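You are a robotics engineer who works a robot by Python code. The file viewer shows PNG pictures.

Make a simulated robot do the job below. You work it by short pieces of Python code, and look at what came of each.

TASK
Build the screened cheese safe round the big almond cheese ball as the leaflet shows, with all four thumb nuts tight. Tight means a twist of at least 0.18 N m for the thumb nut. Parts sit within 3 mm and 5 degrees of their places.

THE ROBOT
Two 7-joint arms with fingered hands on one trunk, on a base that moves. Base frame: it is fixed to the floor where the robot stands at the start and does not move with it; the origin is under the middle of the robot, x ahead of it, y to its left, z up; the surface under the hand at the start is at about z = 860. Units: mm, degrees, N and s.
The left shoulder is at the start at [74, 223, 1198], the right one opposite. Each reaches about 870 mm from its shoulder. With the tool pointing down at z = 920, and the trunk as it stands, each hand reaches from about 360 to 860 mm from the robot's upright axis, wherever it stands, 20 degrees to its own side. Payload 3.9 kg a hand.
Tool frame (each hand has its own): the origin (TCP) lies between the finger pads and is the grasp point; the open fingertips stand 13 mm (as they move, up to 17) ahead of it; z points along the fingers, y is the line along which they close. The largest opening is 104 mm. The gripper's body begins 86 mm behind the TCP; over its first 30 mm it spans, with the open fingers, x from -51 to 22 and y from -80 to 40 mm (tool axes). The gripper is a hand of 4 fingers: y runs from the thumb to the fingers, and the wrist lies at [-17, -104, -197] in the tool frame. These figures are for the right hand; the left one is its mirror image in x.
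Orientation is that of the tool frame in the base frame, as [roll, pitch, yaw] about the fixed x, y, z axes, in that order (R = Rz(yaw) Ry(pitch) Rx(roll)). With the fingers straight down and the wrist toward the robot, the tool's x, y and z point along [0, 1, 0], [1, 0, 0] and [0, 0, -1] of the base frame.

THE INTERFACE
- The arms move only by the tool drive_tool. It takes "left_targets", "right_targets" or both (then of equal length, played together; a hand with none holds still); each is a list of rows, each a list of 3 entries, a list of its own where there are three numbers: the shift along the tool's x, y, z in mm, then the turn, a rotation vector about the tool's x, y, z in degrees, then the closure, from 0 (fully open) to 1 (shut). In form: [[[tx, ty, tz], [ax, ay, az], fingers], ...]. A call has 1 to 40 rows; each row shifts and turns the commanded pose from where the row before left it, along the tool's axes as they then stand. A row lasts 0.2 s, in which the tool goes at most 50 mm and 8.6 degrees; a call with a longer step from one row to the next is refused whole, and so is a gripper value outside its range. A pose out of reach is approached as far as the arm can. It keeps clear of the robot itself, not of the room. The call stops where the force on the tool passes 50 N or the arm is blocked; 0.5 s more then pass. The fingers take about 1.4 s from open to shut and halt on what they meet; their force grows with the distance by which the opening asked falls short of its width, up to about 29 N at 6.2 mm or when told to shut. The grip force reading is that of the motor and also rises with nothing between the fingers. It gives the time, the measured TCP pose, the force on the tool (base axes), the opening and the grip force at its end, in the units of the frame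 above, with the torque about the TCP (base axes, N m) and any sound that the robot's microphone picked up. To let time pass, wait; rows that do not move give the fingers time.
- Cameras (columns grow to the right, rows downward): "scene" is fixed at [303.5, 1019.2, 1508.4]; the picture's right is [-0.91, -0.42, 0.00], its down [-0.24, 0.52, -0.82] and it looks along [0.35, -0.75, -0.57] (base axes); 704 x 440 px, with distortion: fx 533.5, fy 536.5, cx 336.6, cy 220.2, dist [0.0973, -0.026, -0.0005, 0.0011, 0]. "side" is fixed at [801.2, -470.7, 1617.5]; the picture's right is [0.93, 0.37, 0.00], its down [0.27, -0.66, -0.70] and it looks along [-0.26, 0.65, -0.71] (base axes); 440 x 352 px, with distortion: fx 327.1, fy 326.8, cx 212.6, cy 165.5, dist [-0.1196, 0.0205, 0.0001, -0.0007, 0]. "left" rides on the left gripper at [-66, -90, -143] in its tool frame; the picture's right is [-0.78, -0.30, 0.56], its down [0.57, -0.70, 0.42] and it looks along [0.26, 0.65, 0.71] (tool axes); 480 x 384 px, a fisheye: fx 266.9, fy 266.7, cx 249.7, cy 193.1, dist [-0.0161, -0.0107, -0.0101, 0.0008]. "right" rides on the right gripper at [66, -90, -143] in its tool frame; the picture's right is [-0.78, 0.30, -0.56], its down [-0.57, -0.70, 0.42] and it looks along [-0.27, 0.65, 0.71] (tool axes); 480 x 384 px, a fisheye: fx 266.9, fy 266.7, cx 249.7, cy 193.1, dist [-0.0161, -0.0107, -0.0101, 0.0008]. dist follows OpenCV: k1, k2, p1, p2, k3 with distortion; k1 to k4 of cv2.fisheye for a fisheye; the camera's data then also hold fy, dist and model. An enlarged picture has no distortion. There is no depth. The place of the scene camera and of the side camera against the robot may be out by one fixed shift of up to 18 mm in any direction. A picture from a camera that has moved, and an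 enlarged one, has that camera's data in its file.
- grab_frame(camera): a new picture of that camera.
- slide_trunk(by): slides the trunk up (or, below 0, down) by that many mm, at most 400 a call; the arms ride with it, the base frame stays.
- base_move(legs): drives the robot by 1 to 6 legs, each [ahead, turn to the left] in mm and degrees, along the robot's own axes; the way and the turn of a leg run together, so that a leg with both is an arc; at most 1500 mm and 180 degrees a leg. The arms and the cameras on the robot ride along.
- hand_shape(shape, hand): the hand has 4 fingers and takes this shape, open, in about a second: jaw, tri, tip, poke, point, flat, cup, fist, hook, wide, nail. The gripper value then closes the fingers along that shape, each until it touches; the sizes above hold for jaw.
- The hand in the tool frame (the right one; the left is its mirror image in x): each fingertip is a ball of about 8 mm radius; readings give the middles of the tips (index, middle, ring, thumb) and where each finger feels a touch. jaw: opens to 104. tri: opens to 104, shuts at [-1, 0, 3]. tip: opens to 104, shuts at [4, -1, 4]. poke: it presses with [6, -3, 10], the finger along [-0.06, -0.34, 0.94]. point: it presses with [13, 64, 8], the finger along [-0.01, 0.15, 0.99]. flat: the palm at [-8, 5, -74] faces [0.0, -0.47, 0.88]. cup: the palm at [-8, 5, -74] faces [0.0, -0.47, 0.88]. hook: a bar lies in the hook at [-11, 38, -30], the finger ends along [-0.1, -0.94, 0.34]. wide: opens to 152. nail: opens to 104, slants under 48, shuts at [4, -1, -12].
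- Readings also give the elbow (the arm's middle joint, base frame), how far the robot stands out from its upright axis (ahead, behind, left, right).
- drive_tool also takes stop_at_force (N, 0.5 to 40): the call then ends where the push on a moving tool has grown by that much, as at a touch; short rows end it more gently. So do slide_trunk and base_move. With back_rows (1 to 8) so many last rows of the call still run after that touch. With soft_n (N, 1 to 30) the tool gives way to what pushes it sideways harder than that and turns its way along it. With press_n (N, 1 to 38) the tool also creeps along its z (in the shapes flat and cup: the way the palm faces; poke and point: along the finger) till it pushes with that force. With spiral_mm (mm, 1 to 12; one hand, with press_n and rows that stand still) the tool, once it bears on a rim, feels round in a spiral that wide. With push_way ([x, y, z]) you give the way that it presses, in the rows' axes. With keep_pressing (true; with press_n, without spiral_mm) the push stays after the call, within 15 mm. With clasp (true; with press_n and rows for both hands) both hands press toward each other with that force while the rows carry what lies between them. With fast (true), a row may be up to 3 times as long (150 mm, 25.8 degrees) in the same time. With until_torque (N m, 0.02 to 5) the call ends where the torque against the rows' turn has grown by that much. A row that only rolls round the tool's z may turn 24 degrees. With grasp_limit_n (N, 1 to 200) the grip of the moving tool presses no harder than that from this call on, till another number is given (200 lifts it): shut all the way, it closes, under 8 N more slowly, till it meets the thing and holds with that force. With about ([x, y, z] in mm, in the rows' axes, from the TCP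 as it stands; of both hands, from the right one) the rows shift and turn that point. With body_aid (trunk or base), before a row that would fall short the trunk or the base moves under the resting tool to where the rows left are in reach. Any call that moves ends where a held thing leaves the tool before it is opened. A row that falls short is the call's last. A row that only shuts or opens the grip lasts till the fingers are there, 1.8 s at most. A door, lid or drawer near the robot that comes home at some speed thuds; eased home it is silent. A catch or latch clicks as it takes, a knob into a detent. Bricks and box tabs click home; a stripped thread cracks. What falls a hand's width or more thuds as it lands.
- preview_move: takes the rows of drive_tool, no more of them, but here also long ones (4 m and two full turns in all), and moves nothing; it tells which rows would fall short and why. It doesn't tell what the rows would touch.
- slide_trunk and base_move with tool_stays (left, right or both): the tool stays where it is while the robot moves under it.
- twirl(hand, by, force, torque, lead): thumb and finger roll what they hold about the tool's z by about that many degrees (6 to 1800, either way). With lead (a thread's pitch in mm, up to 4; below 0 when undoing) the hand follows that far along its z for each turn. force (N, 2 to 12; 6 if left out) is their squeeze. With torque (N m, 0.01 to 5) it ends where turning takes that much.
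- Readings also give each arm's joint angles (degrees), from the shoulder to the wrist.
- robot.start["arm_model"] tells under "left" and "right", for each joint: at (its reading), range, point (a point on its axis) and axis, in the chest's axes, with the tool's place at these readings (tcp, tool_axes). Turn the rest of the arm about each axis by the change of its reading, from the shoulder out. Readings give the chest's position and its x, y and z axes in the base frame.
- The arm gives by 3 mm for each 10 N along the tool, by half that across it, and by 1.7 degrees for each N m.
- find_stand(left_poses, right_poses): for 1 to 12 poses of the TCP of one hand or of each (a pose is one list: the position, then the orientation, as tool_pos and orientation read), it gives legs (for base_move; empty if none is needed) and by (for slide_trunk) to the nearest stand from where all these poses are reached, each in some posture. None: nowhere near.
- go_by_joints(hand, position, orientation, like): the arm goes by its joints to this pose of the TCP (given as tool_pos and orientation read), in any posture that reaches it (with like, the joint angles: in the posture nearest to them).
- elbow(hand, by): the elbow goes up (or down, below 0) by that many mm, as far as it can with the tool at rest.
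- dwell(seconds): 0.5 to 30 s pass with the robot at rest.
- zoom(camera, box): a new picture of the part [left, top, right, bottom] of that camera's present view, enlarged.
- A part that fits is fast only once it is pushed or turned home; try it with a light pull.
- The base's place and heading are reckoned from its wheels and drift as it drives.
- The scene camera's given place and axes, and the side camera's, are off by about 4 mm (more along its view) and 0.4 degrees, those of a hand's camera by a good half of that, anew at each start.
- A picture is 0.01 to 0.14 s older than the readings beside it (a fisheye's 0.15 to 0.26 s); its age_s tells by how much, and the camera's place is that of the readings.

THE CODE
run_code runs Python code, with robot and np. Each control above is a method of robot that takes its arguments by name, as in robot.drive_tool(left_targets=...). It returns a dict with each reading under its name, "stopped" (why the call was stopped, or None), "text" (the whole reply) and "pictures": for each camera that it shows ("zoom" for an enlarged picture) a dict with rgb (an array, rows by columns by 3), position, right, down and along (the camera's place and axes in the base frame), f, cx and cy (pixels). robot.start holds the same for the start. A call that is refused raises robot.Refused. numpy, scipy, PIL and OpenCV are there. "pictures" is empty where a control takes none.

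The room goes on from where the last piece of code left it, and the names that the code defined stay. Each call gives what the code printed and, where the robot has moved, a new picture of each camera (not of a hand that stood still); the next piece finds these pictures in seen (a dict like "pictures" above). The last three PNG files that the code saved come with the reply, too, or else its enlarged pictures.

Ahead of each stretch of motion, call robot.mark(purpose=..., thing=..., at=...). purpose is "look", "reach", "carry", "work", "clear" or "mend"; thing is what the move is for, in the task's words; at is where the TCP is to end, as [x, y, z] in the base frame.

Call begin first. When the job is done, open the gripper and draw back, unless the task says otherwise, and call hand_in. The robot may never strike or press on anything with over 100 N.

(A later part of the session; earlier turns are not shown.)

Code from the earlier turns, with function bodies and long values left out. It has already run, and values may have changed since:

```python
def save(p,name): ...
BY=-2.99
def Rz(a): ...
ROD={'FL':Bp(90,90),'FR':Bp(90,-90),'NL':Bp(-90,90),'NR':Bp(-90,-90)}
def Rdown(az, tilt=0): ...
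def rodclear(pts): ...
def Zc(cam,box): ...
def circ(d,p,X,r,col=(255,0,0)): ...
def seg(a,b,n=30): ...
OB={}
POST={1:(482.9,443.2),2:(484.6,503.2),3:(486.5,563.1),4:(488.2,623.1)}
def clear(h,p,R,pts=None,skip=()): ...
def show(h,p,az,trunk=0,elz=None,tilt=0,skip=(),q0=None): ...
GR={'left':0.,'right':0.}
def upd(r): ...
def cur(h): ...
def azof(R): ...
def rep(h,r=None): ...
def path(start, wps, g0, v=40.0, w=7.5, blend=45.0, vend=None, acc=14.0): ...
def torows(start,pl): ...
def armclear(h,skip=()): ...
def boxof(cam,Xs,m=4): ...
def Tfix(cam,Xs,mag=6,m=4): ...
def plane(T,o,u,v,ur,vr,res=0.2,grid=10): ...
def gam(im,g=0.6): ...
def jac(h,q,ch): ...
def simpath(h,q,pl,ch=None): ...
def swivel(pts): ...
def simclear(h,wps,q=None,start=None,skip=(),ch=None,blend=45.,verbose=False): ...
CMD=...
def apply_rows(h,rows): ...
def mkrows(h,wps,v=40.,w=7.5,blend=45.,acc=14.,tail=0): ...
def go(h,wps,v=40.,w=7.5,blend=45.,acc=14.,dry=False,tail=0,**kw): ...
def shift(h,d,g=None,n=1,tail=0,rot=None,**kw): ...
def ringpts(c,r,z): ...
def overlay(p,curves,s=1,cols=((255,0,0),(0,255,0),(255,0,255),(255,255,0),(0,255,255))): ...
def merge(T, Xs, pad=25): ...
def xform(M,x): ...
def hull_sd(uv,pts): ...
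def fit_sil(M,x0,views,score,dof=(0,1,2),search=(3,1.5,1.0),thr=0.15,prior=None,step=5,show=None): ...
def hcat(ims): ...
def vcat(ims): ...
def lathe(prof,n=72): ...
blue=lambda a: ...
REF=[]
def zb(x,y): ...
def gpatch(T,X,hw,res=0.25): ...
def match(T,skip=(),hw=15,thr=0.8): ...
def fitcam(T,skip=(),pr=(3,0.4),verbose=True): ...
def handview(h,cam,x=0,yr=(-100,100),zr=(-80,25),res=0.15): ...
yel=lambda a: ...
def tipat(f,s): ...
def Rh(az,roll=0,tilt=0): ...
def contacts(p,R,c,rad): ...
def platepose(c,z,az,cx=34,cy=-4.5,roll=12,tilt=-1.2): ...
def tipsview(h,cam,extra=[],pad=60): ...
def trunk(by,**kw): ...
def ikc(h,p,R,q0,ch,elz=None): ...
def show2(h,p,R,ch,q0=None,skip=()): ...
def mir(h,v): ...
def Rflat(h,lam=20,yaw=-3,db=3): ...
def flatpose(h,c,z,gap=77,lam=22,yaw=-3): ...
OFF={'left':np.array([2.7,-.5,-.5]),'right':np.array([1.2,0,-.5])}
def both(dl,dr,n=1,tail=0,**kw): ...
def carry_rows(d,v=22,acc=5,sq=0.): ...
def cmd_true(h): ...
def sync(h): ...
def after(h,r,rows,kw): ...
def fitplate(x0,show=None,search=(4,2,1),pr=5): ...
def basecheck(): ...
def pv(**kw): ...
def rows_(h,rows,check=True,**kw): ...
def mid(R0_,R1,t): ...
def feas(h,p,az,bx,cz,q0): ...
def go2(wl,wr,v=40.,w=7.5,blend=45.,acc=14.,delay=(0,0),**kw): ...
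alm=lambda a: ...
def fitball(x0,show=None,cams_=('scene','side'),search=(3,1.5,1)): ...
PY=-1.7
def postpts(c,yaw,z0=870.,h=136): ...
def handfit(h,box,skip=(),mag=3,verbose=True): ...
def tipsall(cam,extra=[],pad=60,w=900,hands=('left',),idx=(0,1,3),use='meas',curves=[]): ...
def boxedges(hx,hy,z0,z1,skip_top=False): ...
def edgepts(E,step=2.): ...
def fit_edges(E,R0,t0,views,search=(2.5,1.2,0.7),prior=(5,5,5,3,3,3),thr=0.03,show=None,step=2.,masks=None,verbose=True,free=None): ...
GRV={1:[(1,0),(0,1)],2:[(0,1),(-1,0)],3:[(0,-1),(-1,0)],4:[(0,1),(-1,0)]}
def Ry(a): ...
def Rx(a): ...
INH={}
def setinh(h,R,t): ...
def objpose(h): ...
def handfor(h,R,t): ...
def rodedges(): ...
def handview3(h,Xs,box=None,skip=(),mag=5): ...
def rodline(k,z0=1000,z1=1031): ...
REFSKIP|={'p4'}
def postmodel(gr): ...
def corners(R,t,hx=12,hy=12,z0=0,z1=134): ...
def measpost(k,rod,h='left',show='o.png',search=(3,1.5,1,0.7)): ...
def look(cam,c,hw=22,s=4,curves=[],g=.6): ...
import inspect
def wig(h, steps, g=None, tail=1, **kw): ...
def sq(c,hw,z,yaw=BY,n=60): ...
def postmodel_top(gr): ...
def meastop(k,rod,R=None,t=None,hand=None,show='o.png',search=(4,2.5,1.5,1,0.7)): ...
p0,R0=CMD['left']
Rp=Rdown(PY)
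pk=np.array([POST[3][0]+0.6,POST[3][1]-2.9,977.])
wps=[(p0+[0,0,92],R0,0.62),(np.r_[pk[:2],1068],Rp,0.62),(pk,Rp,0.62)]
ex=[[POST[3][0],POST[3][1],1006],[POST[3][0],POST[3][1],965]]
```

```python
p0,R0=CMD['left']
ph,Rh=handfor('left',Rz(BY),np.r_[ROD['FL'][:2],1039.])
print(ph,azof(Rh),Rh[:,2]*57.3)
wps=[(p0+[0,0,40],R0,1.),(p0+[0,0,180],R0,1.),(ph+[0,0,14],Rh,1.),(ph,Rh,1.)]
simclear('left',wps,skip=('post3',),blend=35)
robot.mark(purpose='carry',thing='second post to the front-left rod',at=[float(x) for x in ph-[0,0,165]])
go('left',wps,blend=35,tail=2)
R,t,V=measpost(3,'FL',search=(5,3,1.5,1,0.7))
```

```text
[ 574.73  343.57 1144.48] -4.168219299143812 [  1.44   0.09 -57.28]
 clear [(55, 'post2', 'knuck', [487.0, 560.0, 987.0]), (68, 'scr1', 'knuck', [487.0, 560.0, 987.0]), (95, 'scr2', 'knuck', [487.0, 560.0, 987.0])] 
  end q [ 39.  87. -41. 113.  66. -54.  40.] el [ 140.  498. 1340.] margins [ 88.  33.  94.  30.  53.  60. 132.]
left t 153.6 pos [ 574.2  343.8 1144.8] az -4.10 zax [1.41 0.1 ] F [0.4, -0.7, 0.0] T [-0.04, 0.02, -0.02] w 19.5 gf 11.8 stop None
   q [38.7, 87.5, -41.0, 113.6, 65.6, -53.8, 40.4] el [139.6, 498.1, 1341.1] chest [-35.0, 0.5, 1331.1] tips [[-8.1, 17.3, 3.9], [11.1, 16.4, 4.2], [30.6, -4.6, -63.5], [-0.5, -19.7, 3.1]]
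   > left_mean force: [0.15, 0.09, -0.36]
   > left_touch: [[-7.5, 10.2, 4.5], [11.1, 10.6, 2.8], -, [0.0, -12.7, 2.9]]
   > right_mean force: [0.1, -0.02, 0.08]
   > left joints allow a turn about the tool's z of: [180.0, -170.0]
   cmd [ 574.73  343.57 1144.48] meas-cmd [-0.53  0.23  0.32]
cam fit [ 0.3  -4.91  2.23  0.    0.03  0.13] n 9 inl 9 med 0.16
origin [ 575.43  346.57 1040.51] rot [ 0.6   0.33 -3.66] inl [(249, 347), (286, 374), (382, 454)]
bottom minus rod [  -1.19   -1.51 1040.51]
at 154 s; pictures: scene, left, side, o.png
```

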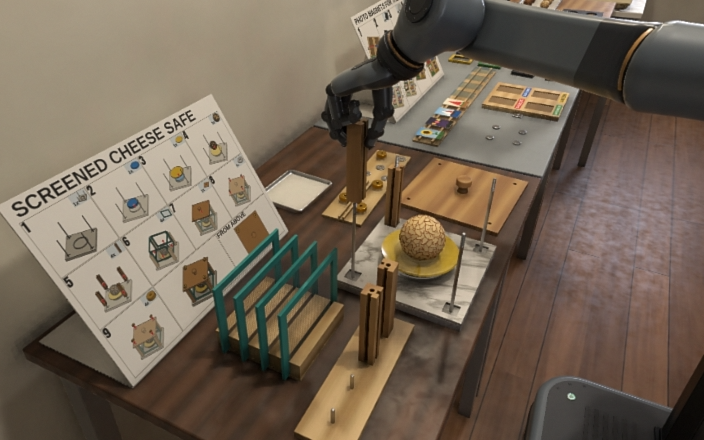

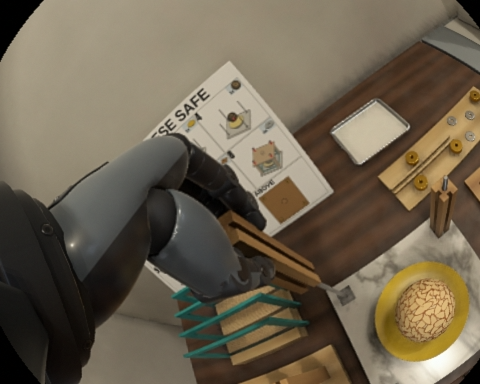

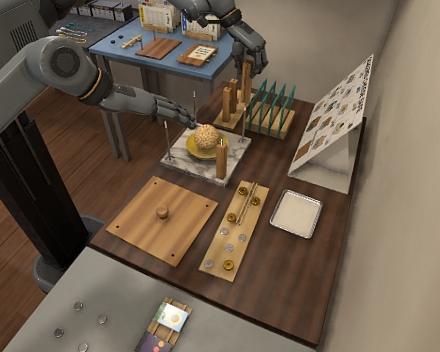

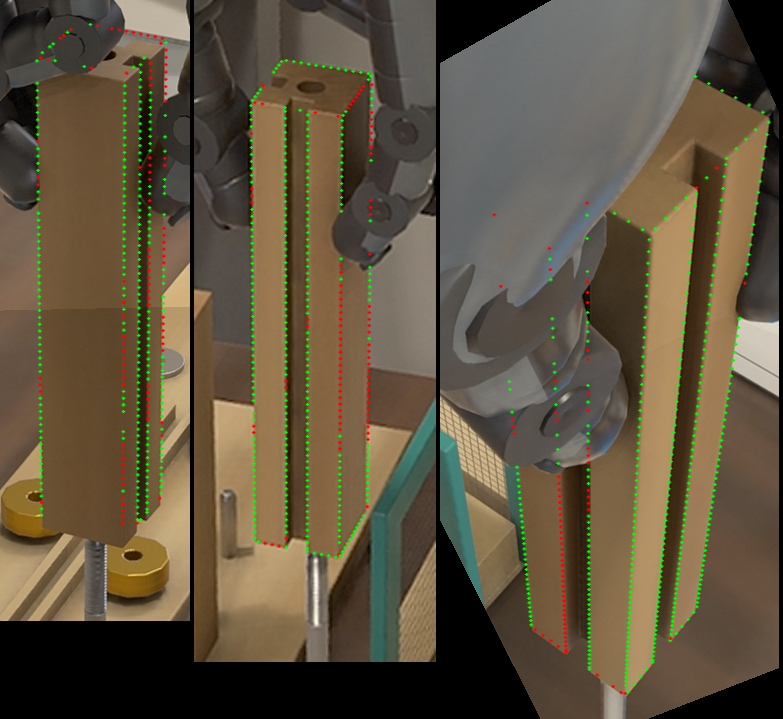

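```python
def rodcurves(v,rod,z0=880,z1=1029,r=3.):
    c=ROD[rod]; a=np.array(v['position'])[:2]-c[:2]; a/=np.linalg.norm(a); u=np.array([-a[1],a[0],0])
    return [seg(c+s*r*u+[0,0,z0],c+s*r*u+[0,0,z1],200) for s in(-1,1)]
R2,t2=fit_edges(postmodel(GRV[3]),R,t,V[:2],search=(1.5,1,.7)); print(t2-ROD['FL'])
Xs=np.array([np.r_[ROD['FL'][:2],z]+[i,j,0] for z in(875,1045) for i in(-14,14) for j in(-14,14)])
hv,T=handview3('left',Xs,mag=6)
ims=[]
for v in (V[0],V[1]):
    v=dict(v); v['rgb']=gam(v['rgb']); ims.append(overlay(v,rodcurves(v,'FL',1000),2))
v=dict(hv); v['rgb']=gam(v['rgb']); ims.append(overlay(v,rodcurves(v,'FL')+[sq(ROD['FL'],12.5,877.9)],2))
save(ims[2],'o.png'); save(hcat(ims[:2]),'o2.png')
print(list(REF.keys()) if isinstance(REF,dict) else [r[0] if isinstance(r,(list,tuple)) else r.get('name') for r in REF])
```

```text
origin [ 574.93  348.   1039.5 ] rot [ 0.24  0.19 -3.27] inl [(289, 368), (287, 375)]
[  -1.69   -0.08 1039.5 ]
cam fit [ 0.15 -4.81  2.21 -0.01  0.01  0.12] n 9 inl 8 med 0.15
['m', 'm', 'm', 'm', 'm', 'm', 'm', 'm', 'm', 'm', 'm', 'm', 'm', 'm', 'm', 'm', 'm', 'm', 'm', 'm', 'm', 'm', 'm', 'm', 'm', 'm', 'm', 'm', 'm', 'm', 'm', 'm', 'm', 'm', 'm', 'm', 'm', 'm', 'm', 'm', 'm', 'm', 'm', 'm', 'm', 'bFL', 'bFR', 'bNL', 'bNR', 'tFL', 'tNL', 'tNR', 'pNR', 'pFR', 'w1', 'w2', 'w3', 'w4', 'n1', 'n2', 'n3', 'n4', 'hFL', 'hFR', 'hNL', 'hNR', 'lFL', 'lNL', 'p1', 'p2', 'p3', 'p4']
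at 154 s; pictures: o.png, o2.png
```

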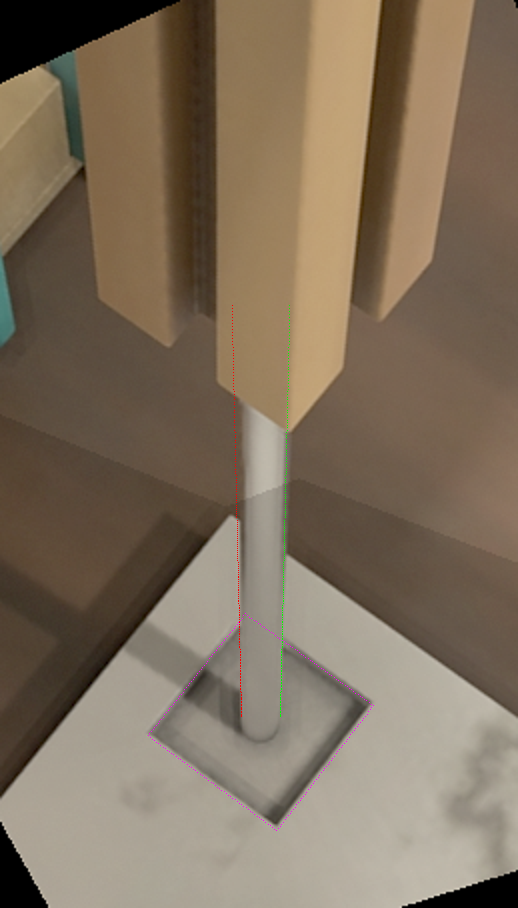

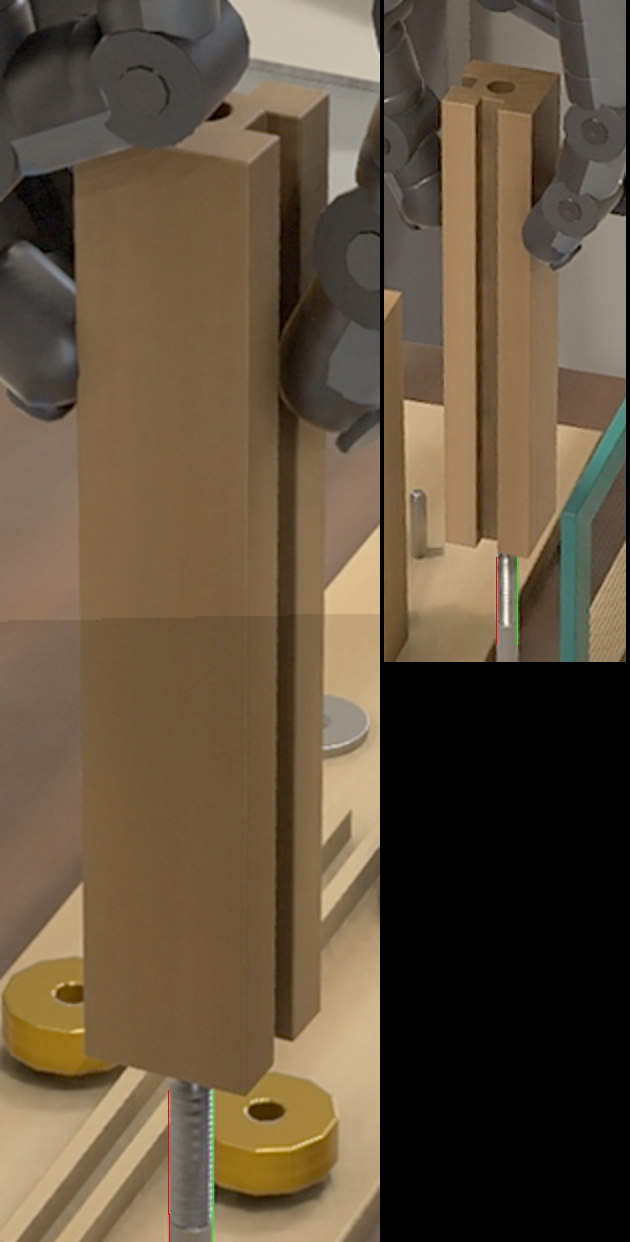

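```python
Rm=mid(R,R2,0.7); tm=np.r_[ROD['FL'][:2]+[-1.6,-0.5],1039.7]; setinh('left',Rm,tm)
ph,Rh=handfor('left',Rz(BY),np.r_[ROD['FL'][:2],1034.])
p0,R0=CMD['left']
pl=[(p0+(ph-p0)*[1,1,.4],Rh,1.),(ph,Rh,1.)]+[(ph-[0,0,4.5*i],Rh,1.) for i in range(1,5)]
rows_('left',torows(CMD['left'],pl)+[[[0,0,0],[0,0,0],1.]],stop_at_force=3)
R,t=objpose('left'); Xs=np.vstack([corners(R,t),t-[0,0,25]])
V=[merge(Tfix(c,Xs,m=6),Xs,30) for c in('scene','side')]
R2,t2=fit_edges(postmodel(GRV[3]),R,t,V,search=(3,1.5,1,.7),show='o.png'); print(t2-ROD['FL'],t2+R2[:,2]*134-ROD['FL'])
```

```text
left t 155.2 pos [ 577.3  343.7 1120.5] az -3.79 zax [ 1.68 -0.31] F [-0.2, 0.0, -0.7] T [0.03, 0.01, 0.0] w 19.5 gf 11.6 stop None
   q [36.8, 85.7, -42.3, 112.6, 62.3, -51.6, 41.6] el [137.9, 494.9, 1329.9] chest [-35.1, 0.7, 1331.1] tips [[-8.1, 17.3, 3.9], [11.1, 16.4, 4.2], [30.6, -4.6, -63.5], [-0.5, -19.7, 3.1]]
   > left_touch: [[-8.2, 11.2, 3.8], [10.5, 10.7, 3.4], -, [0.9, -13.4, 2.7]]
   > left joints allow a turn about the tool's z of: [190.0, -140.0]
   cmd [ 575.96  344.73 1120.8 ] meas-cmd [ 1.34 -1.03 -0.3 ]
origin [ 577.43  348.17 1015.23] rot [ 0.01  0.07 -2.59] inl [(286, 387), (298, 380)]
[   0.81    0.09 1015.23] [   0.97    0.06 1149.23]
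at 155 s; pictures: scene, left, side, o.png
```

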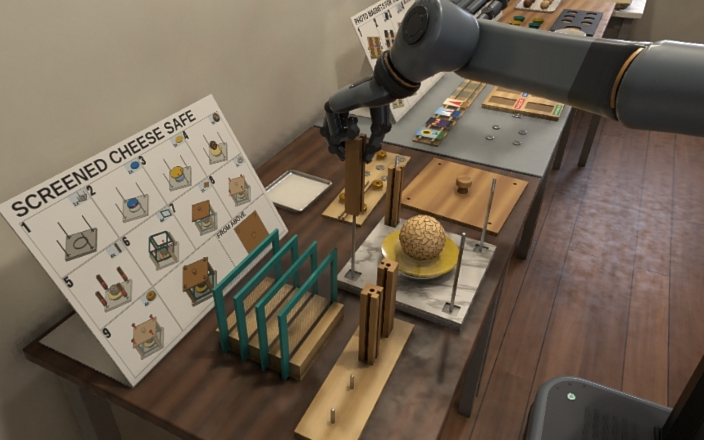

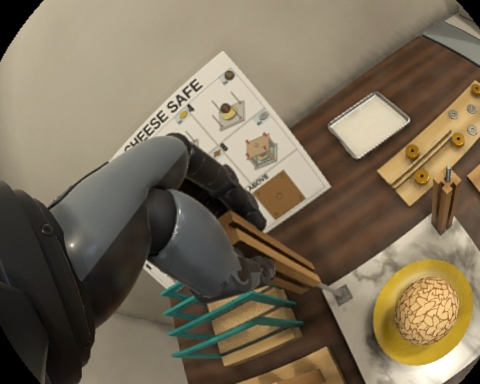

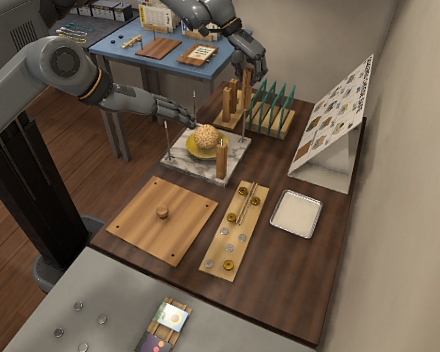

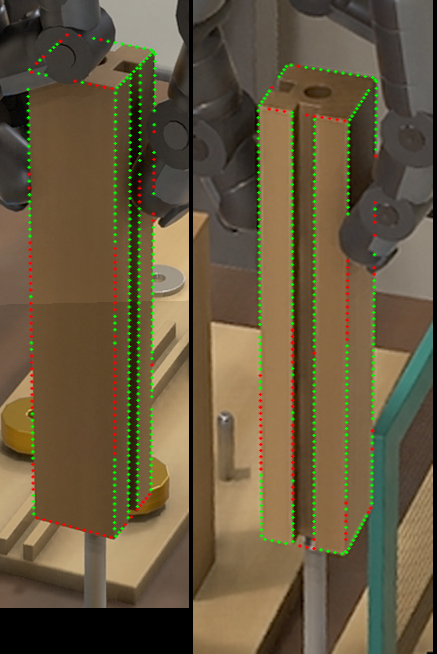

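```python
setinh('left',R2,t2)
ph,Rh=handfor('left',Rz(BY),np.r_[ROD['FL'][:2]+[0.2,0],881.])
go('left',[(ph+[0,0,100],Rh,1.),(ph,Rh,1.)],v=28,acc=10,tail=2)
R,t,V=measpost(3,'FL'); print('top',t+R[:,2]*134-ROD['FL'])
R2,t2=fit_edges(postmodel(GRV[3]),R,t,V[:2],search=(1.5,1,.7)); print(t2-ROD['FL'],t2+R2[:,2]*134-ROD['FL'])
```

```text
left t 157.3 pos [575.3 345.1 986.2] az -4.30 zax [ 1.79 -0.13] F [0.2, 0.3, -0.9] T [0.01, 0.02, 0.03] w 20.1 gf 11.7 stop None
   q [28.8, 74.9, -49.6, 103.8, 45.1, -40.9, 45.8] el [148.7, 483.9, 1266.0] chest [-34.6, 1.2, 1330.0] tips [[-8.6, 16.8, 2.5], [10.7, 16.1, 4.6], [30.4, -3.9, -64.2], [-1.5, -19.1, 3.3]]
   > left_mean force: [0.17, -0.03, -0.22]
   > left_touch: [[-7.7, 10.6, 2.8], [11.6, 10.6, 2.5], -, [-1.0, -13.4, 2.0]]
   > right_mean force: [-0.06, 0.04, -0.13]
   > left joints allow a turn about the tool's z of: [120.0, -150.0]
   cmd [575.2  344.67 986.57] meas-cmd [ 0.1   0.43 -0.37]
cam fit [-1.31 -3.63  1.13 -0.08 -0.06 -0.01] n 9 inl 7 med 0.1
origin [577.59 347.77 881.28] rot [-0.01 -0.56 -1.68] inl [(321, 372), (337, 374), (391, 450)]
bottom minus rod [  0.97  -0.31 881.28]
top [  -0.35   -0.24 1015.28]
origin [577.5  348.03 881.24] rot [ 0.01 -0.56 -1.52] inl [(333, 371), (340, 375)]
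[  0.88  -0.05 881.24] [  -0.42   -0.04 1015.24]
at 157 s; pictures: scene, left, side, o.png
```

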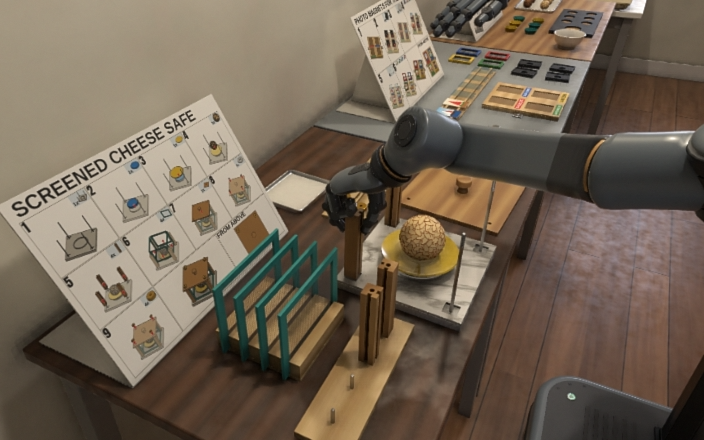

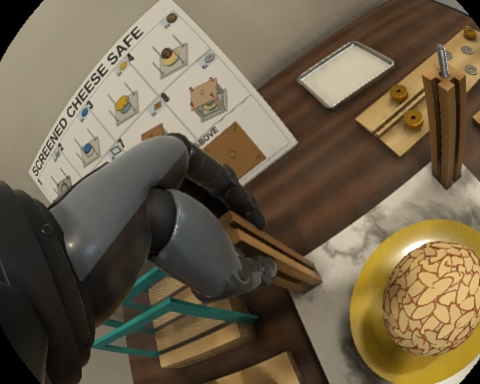

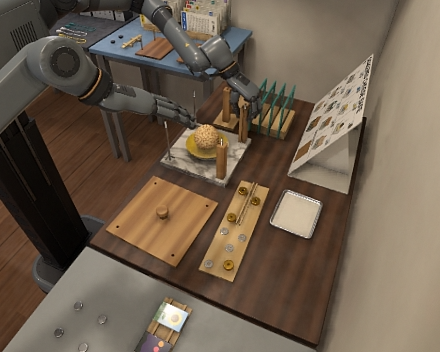

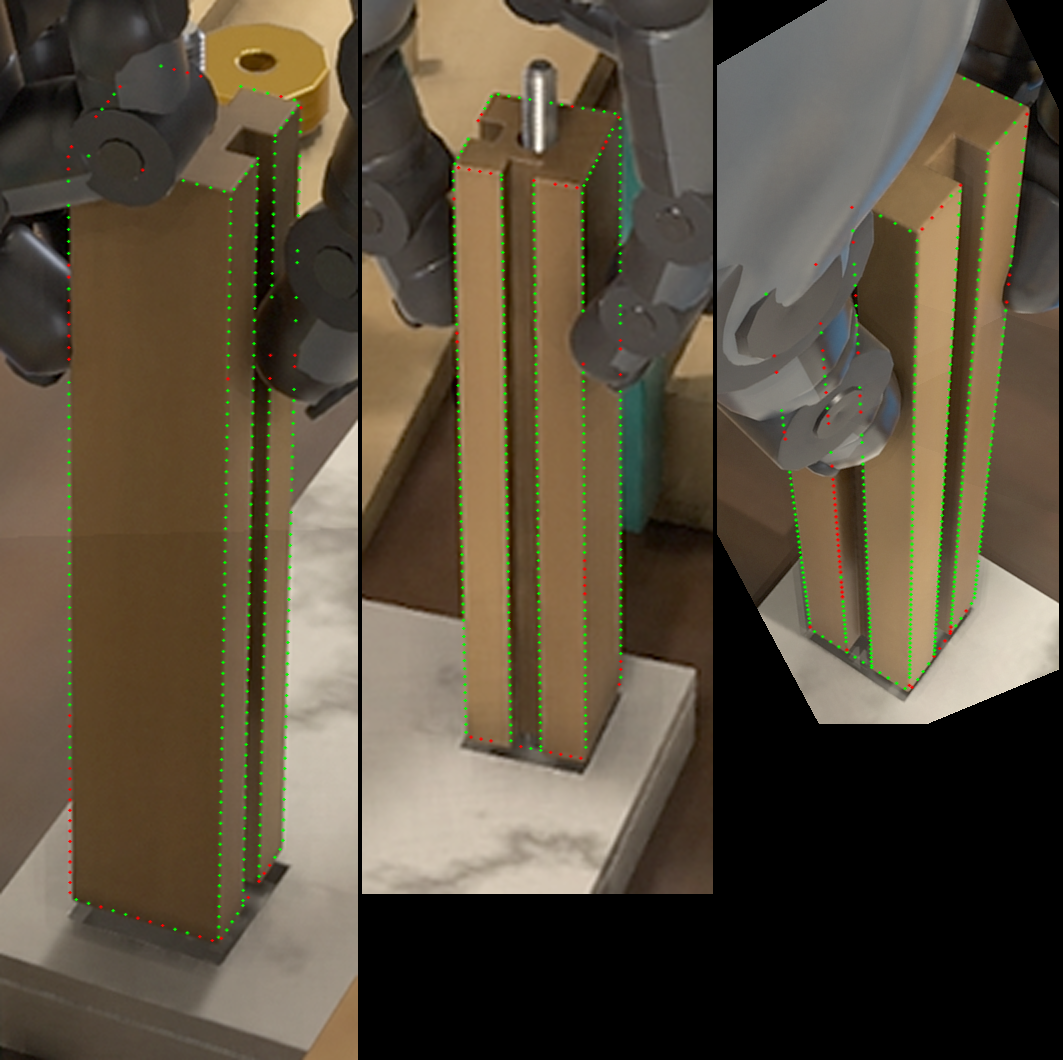

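```python
robot.mark(purpose='work',thing='second post into its recess',at=[575,345,979])
shift('left',[0.2,0,-1.5],n=2,rot=[0,0.9,-1.3],tail=2)
def mp(k,rod,search=(3,1.5,1,0.7)):
    R,t,V=measpost(k,rod,search=search); print('  top',t+R[:,2]*134-ROD[rod])
    R2,t2=fit_edges(postmodel(GRV[k]),R,t,V[:2],search=(1.5,1,.7)); print('  fixed only',t2-ROD[rod],t2+R2[:,2]*134-ROD[rod]); return R,t,R2,t2
R,t,R2,t2=mp(3,'FL')
```

```text
left t 158.2 pos [575.6 345.5 985.7] az -5.59 zax [ 1.05 -0.6 ] F [0.0, -0.5, -0.5] T [-0.02, -0.02, 0.04] w 20.1 gf 12.0 stop None
   q [29.6, 74.9, -50.1, 103.1, 47.8, -40.5, 43.1] el [148.1, 488.7, 1267.4] chest [-34.7, 1.2, 1330.0] tips [[-8.6, 16.8, 2.5], [10.7, 16.1, 4.6], [30.4, -3.9, -64.2], [-1.5, -19.1, 3.3]]
   > left_mean force: [0.18, 0.46, -0.67]
   > left_touch: [[-8.0, 11.0, 2.9], [10.5, 11.0, 2.3], -, [-1.1, -13.3, 2.8]]
   > right_mean force: [-0.42, -0.1, -0.15]
   > left joints allow a turn about the tool's z of: [110.0, -170.0]
   cmd [575.4  344.67 985.07] meas-cmd [0.2  0.83 0.63]
cam fit [ 1.26 -1.68  0.98 -0.25  0.03  0.37] n 15 inl 13 med 0.17
origin [576.92 347.54 879.57] rot [-0.29 -0.07 -2.56] inl [(325, 371), (313, 351), (393, 448)]
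bottom minus rod [  0.29  -0.54 879.57]
  top [   0.17    0.15 1013.57]
origin [576.75 347.96 879.82] rot [-0.33 -0.07 -2.48] inl [(322, 373), (330, 366)]
  fixed only [  0.13  -0.12 879.82] [   0.01    0.65 1013.82]
at 158 s; pictures: scene, side, o.png
```

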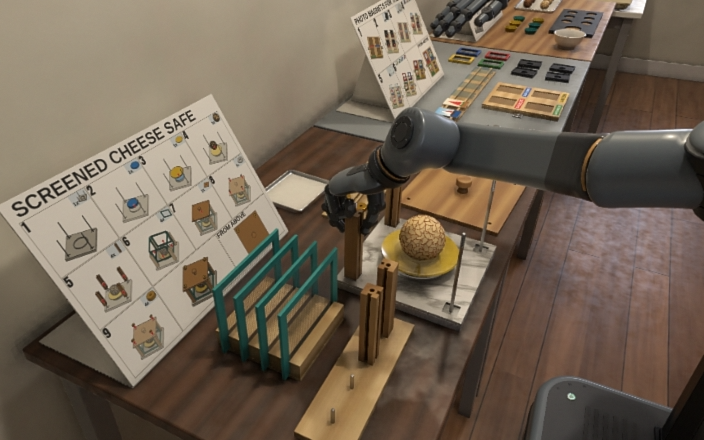

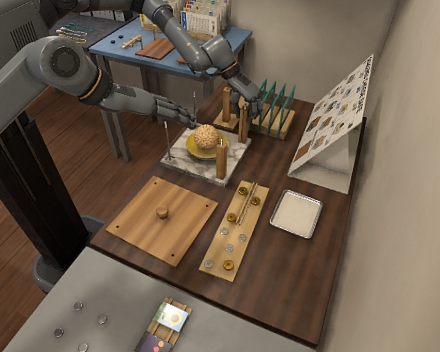

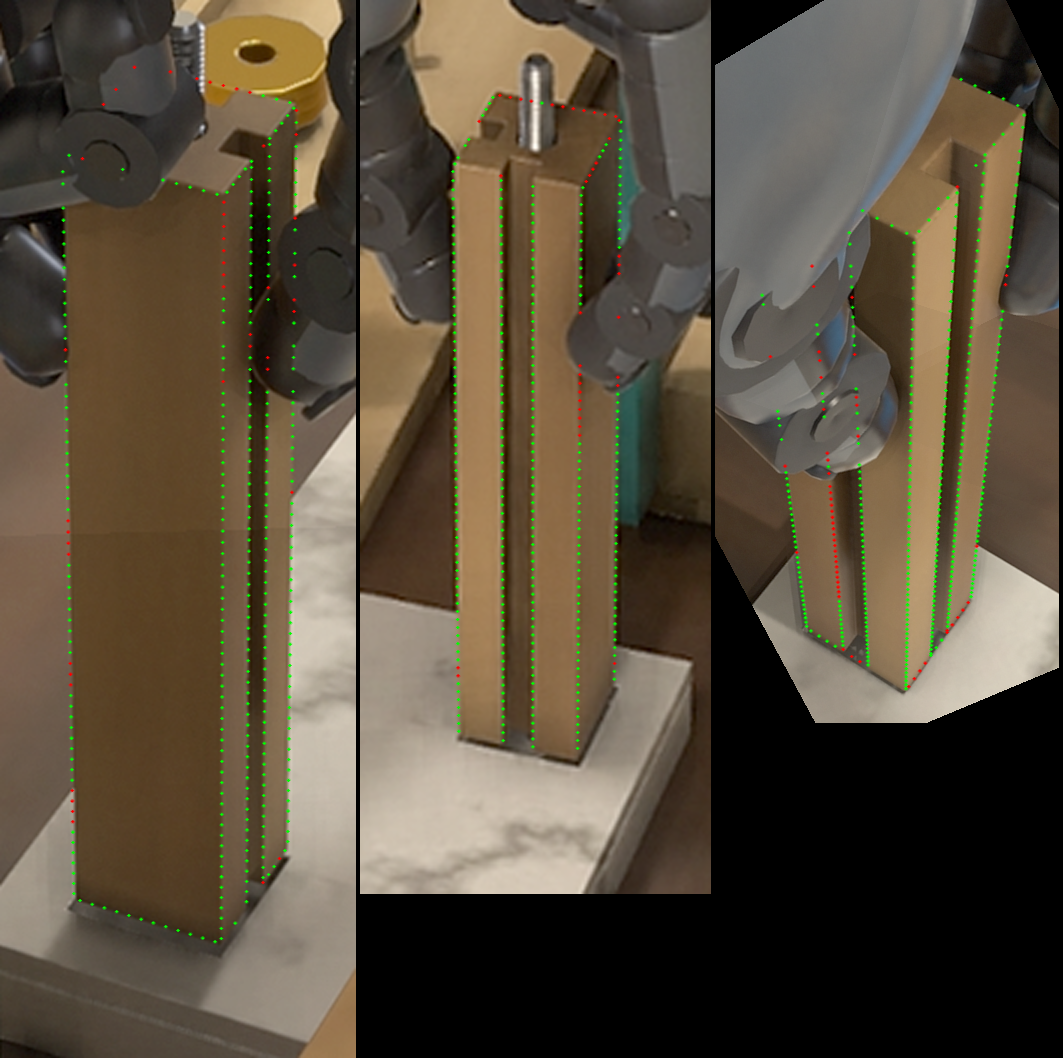

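```python
wig('left',[([0,0,-0.8],[0.15,0,-0.3])]+[([0,0,-1.4],[0,0,0])]*5,tail=2,stop_at_force=3.5)
R,t=objpose('left'); 
R,t=meastop(3,'FL',Rz(-3),np.r_[ROD['FL'][:2],max(t[2],874)+1.5],hand='left',search=(5,3,1.5,1,.7))
```

```text
resync; cmd was [575.4  344.67 977.27]
left t 159.7 pos [576.6 345.4 984.3] az -5.70 zax [ 0.8  -0.08] F [0.1, 0.0, 1.4] T [0.01, 0.01, 0.01] w 20.0 gf 12.0 stop stopped in row 5 (left hand): the force on the tool changed by as much as was asked; the commanded pose now lies on the row's line, as far along as the tool got
   q [29.8, 74.6, -50.3, 102.9, 47.4, -41.0, 43.0] el [148.0, 486.0, 1267.2] chest [-34.9, 1.0, 1330.0] tips [[-8.6, 16.8, 2.5], [10.7, 16.1, 4.6], [30.4, -3.9, -64.2], [-1.5, -19.1, 3.3]]
   > left_touch: [[-7.3, 10.9, 2.5], [10.3, 12.0, 3.8], -, [-1.0, -12.8, 3.4]]
   > left joints allow a turn about the tool's z of: [110.0, -170.0]
   > stopped in row 5 (left hand): the force on the tool changed by as much as was asked; the commanded pose now lies on the row's line, as far along as the tool got
   cmd [575.95 344.75 983.28] meas-cmd [0.65 0.65 1.02]
cam fit [ 0.13 -0.83  1.78 -0.1  -0.14 -0.02] n 14 inl 13 med 0.16
origin [576.92 347.73 879.07] rot [-0.36 -0.05 -3.35] inl [(287, 331), (314, 346), (366, 405)]
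bottom minus rod [  0.3   -0.35 879.07] top [   0.23    0.51 1013.07]
at 160 s; pictures: scene, side, o.png
```

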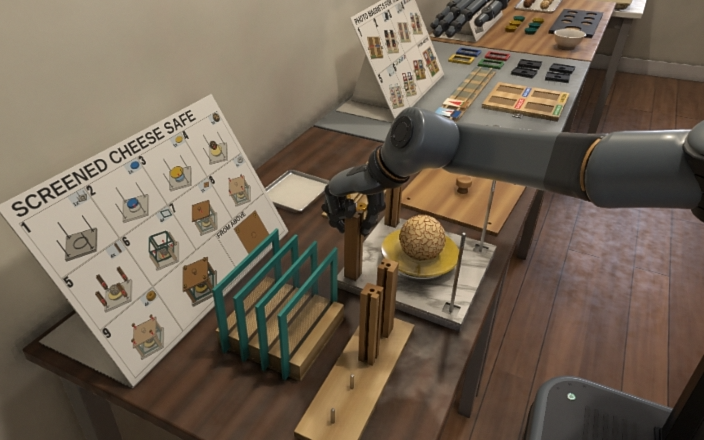

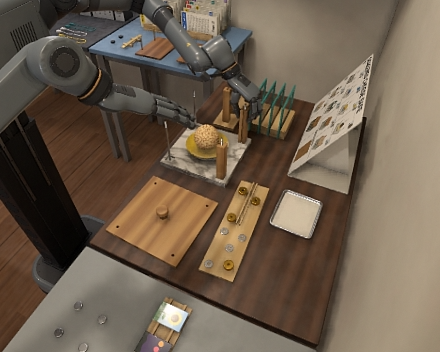

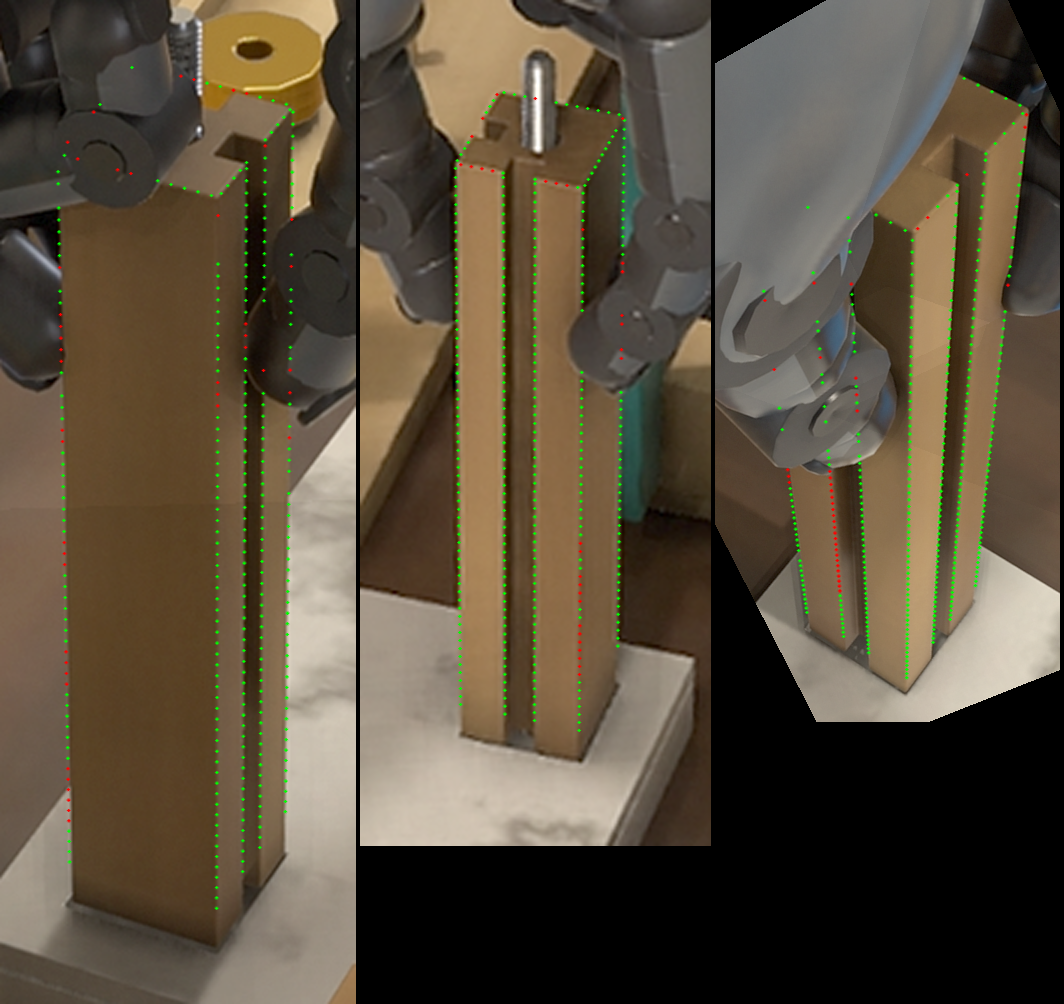

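```python
wig('left',[([0,0.4,0],[0.7,0,0.8])]*3+[([0,0,0],[0,0,-2.1]),([0,0,0],[0,0,-2.1]),([0,0,0],[0,0,2]),([0,0,0],[0,0,2]),([0,-0.3,0],[-0.6,0,-1.1]),([0,-0.3,0],[-0.6,0,-1.1])],tail=3,press_n=2.5)
R,t=objpose('left'); 
R,t=meastop(3,'FL',Rz(-3),np.r_[ROD['FL'][:2],876.5],hand='left',search=(5,3,1.5,1,.7))
```

```text
resync; cmd was [575.95 345.35 983.28]
left t 162.2 pos [575.6 345.2 980.7] az -5.71 zax [0.9  0.92] F [1.9, -1.3, 0.9] T [0.01, -0.03, -0.03] w 17.5 gf 12.0 stop None
   q [29.5, 74.0, -50.3, 102.7, 45.9, -41.4, 43.3] el [149.9, 483.3, 1262.1] chest [-34.9, -0.3, 1330.5] tips [[-7.8, 15.2, 3.5], [10.9, 14.9, 4.0], [30.4, -3.9, -64.2], [0.1, -17.1, 2.1]]
   > left_mean force: [1.96, -2.06, 1.38]
   > left_touch: [[-7.8, 10.4, 4.4], [11.2, 11.0, 4.0], -, [1.1, -13.3, 2.4]]
   > right_mean force: [0.14, 0.08, 0.17]
   > left joints allow a turn about the tool's z of: [110.0, -170.0]
   cmd [575.84 345.29 979.21] meas-cmd [-0.24 -0.09  1.49]
cam fit [-0.19 -0.55  1.6  -0.29 -0.08 -0.04] n 13 inl 12 med 0.17
origin [576.95 348.34 875.84] rot [-0.14 -0.34 -4.07] inl [(283, 336), (328, 350), (364, 418)]
bottom minus rod [  0.33   0.25 875.84] top [  -0.45    0.64 1009.84]
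at 162 s; pictures: scene, left, side, o.png
```

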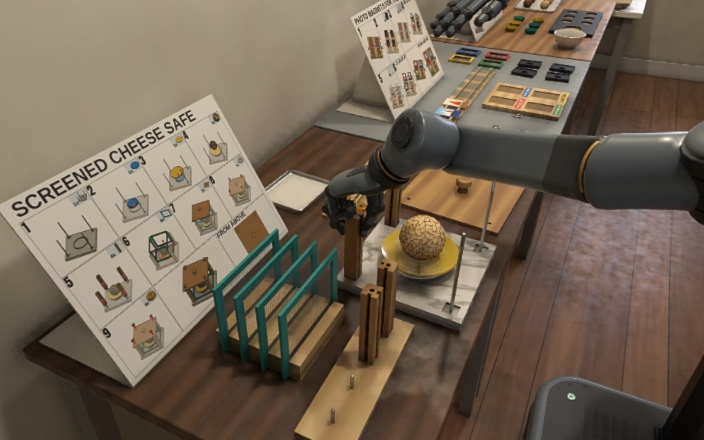

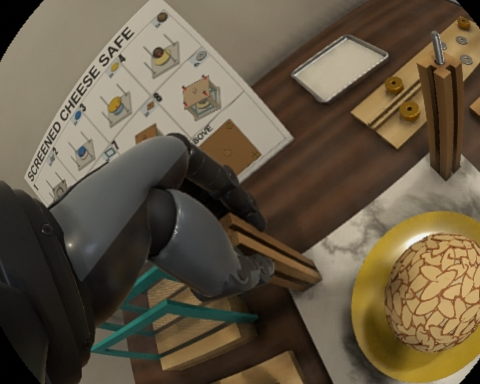

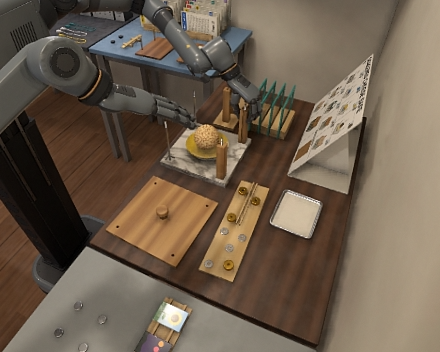

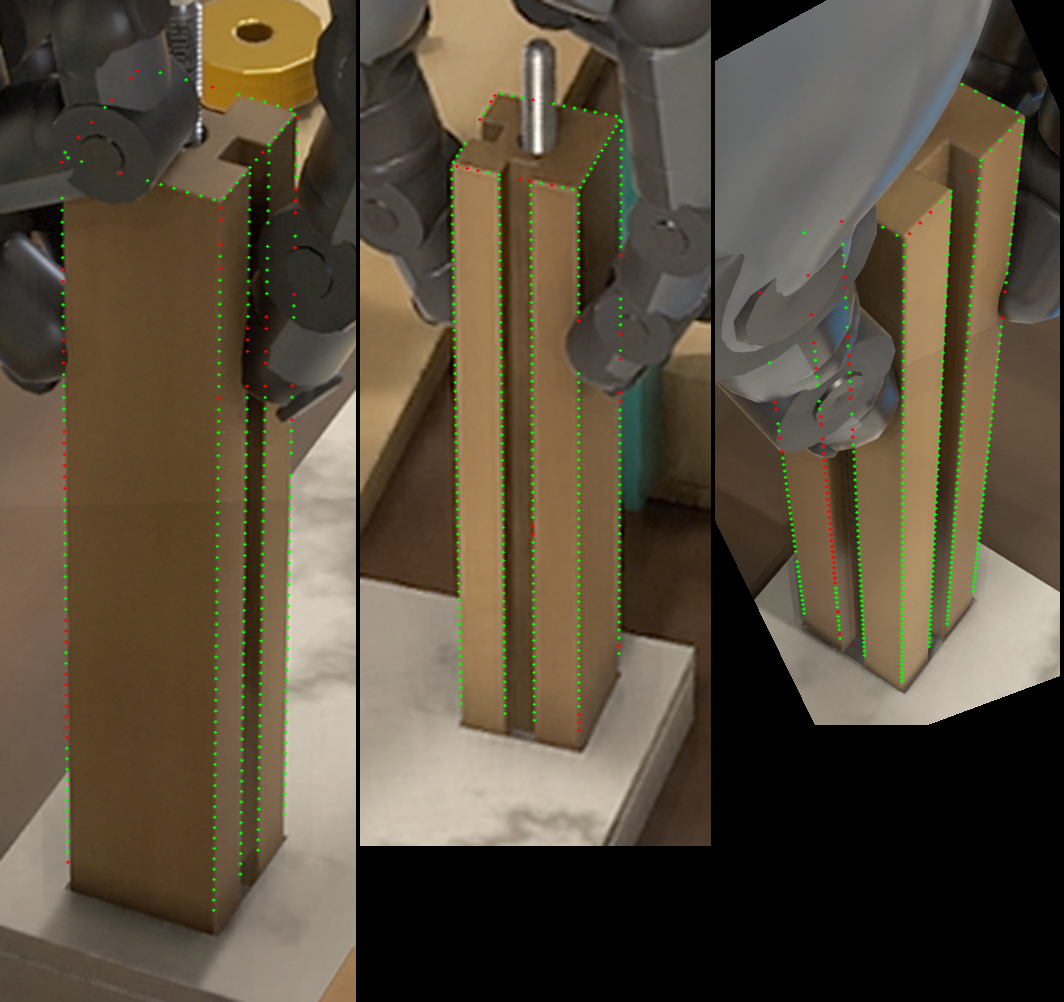

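```python
shift('left',[0.9,-0.7,-4.2],n=3,rot=[-0.5,0,1.0],tail=2,stop_at_force=6)
R,t=meastop(3,'FL',Rz(-3),np.r_[ROD['FL'][:2],874.5],hand='left',search=(3,1.5,1,.7))
OB['post3']=(seg([ROD['FL'][0],ROD['FL'][1],878],[ROD['FL'][0],ROD['FL'][1],998],30),17)
p0,R0=CMD['left']
pk=np.array([POST[2][0]-0.6,POST[2][1]-2.2,977.])
wps=[(p0+[0,0,95],R0,0.62),(np.r_[pk[:2],1065],Rp,0.62),(pk,Rp,0.62)]
q,st=simclear('left',wps,skip=('post3','rodFL','post2'),blend=35)
Rn=Rdown(-93); pn=np.r_[ROD['NR'][:2]+[-3,-1.5],1145]
q2,st2=simclear('left',[(pk+[0,0,180],Rp,1),(pn+[0,0,12],Rn,1),(pn,Rn,1)],q=q,start=st,skip=('post2',),blend=35)
q3,st3=simclear('left',[(pn-[0,0,166],Rn,1)],q=q2,start=st2,skip=('post2','rodNR'),blend=35)
```

```text
left t 163.4 pos [577.1 344.7 978.1] az -4.81 zax [0.83 0.33] F [0.9, -0.7, 5.1] T [0.02, -0.02, -0.03] w 17.5 gf 11.4 stop None
   q [29.4, 73.3, -50.2, 102.1, 45.5, -41.5, 44.2] el [149.4, 482.2, 1258.7] chest [-36.8, -0.1, 1330.6] tips [[-7.8, 15.2, 3.5], [10.9, 14.9, 4.0], [30.4, -3.9, -64.2], [0.1, -17.1, 2.1]]
   > left_mean force: [0.91, -0.54, 4.48]
   > left_touch: [[-8.3, 10.6, 2.9], [10.8, 9.1, 4.0], -, [1.4, -15.1, 2.1]]
   > right_mean force: [0.28, -0.04, -0.28]
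   > left joints allow a turn about the tool's z of: [110.0, -170.0]
   cmd [576.74 344.59 975.01] meas-cmd [0.36 0.11 3.09]
cam fit [ 0.44 -1.07  2.97 -0.2  -0.09  0.07] n 11 inl 10 med 0.16
origin [577.04 348.4  874.14] rot [-0.04 -0.2  -3.69] inl [(274, 335), (324, 348), (371, 417)]
bottom minus rod [  0.41   0.32 874.14] top [  -0.04    0.45 1008.14]
 clear [(49, 'post1', 'knuck', [484.0, 501.0, 977.0]), (61, 'scr1', 'knuck', [484.0, 501.0, 977.0]), (66, 'scr2', 'knuck', [577.0, 345.0, 987.0])] 
  end q [ 15.  97. -49. 104.  66. -20.  32.] el [  76.  510. 1351.] margins [ 81.  40.  97.  32.  84.  68. 128.]
 clear [(55, 'post1', 'knuck', [484.0, 501.0, 987.0]), (68, 'scr1', 'knuck', [484.0, 501.0, 987.0]), (95, 'scr2', 'knuck', [484.0, 501.0, 987.0])] 
  end q [ 46.  92. -39. 131. 124. -62. -48.] el [ 132.  497. 1370.] margins [ 81.  27.  98.  13.  33.  52. 124.]
 clear [(105, 'rodNL', 'flange', [384.0, 176.0, 979.0]), (132, 'post4', 'knuck', [384.0, 176.0, 979.0]), (138, 'rodFR', 'knuck', [384.0, 176.0, 979.0])] 
  end q [ 35.  79. -54. 125. 103. -50. -53.] el [ 149.  490. 1293.] margins [101.  56.  93.  13.  41.  54. 119.]
at 163 s; pictures: scene, side, o.png
```

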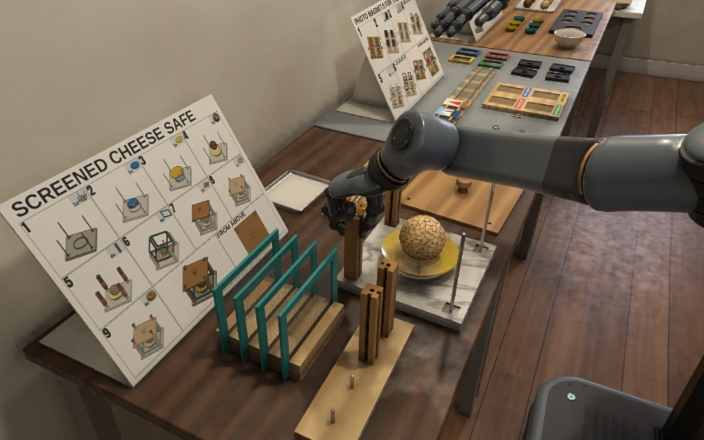

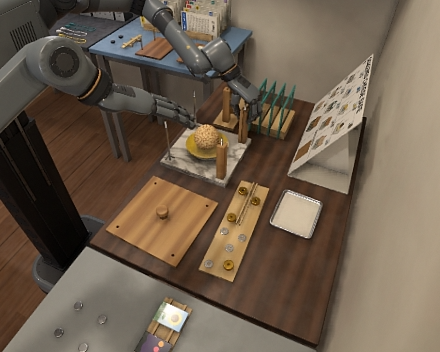

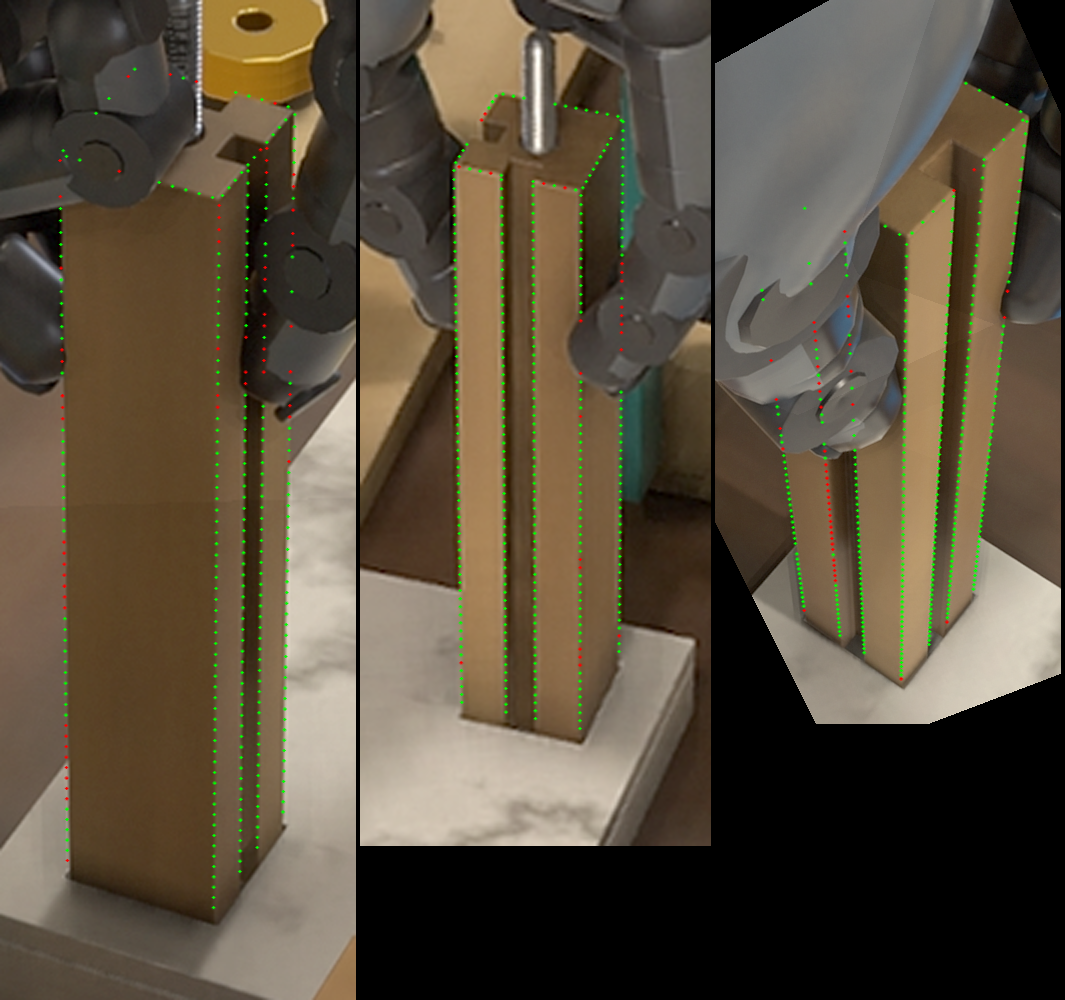

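```python
pk=np.array([POST[2][0]-0.8,POST[2][1]-2.4,977.])
wps=[(p0+[0,0,95],R0,0.62),(np.r_[pk[:2],1065],Rp,0.62),(pk,Rp,0.62)]
robot.mark(purpose='clear',thing='post (front left)',at=[float(x) for x in p0+[0,0,95]])
rows_('left',[[[0,0,0],[0,0,0],0.62]])
robot.mark(purpose='reach',thing='third post on the rack',at=[float(x) for x in pk])
go('left',wps,blend=35,tail=1)
ex=[[POST[2][0],POST[2][1],1006],[POST[2][0],POST[2][1],965]]
save(hcat([tipsall('scene',ex,w=700),tipsall('side',ex,w=700)]),'o.png')
```

```text
left t 165.8 pos [577.3 344.7 978.2] az -4.70 zax [0.63 0.35] F [0.6, -0.5, -0.2] T [0.0, 0.02, -0.01] w 38.7 gf 0.2 stop None
   q [29.5, 73.4, -50.2, 102.2, 45.8, -41.7, 44.1] el [149.4, 482.2, 1258.7] chest [-34.7, 0.0, 1328.9] tips [[-9.0, 27.0, 2.9], [10.6, 28.4, 3.9], [30.4, -6.5, -55.1], [0.0, -29.1, 3.6]]
   > left_mean force: [-0.1, -0.31, 0.07]
   > right_mean force: [0.01, 0.08, 0.04]
   > left joints allow a turn about the tool's z of: [110.0, -170.0]
   cmd [576.74 344.59 975.01] meas-cmd [0.56 0.11 3.19]
left t 168.7 pos [483.9 500.9 976. ] az -1.70 zax [-0.1 -0.1] F [-0.1, 0.0, 0.2] T [0.03, -0.01, -0.01] w 39.0 gf 0.1 stop None
   q [12.3, 97.2, -46.4, 104.4, 66.2, -20.0, 32.0] el [75.8, 510.6, 1353.7] chest [-34.7, 0.1, 1328.9] tips [[-9.0, 27.0, 2.9], [10.6, 28.4, 3.9], [29.2, -6.8, -53.9], [0.0, -29.1, 3.6]]
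   > left joints allow a turn about the tool's z of: [0.0, 0.0]
   cmd [483.8 500.8 977. ] meas-cmd [ 0.1  0.1 -1. ]
at 169 s; pictures: scene, left, side, o.png
```

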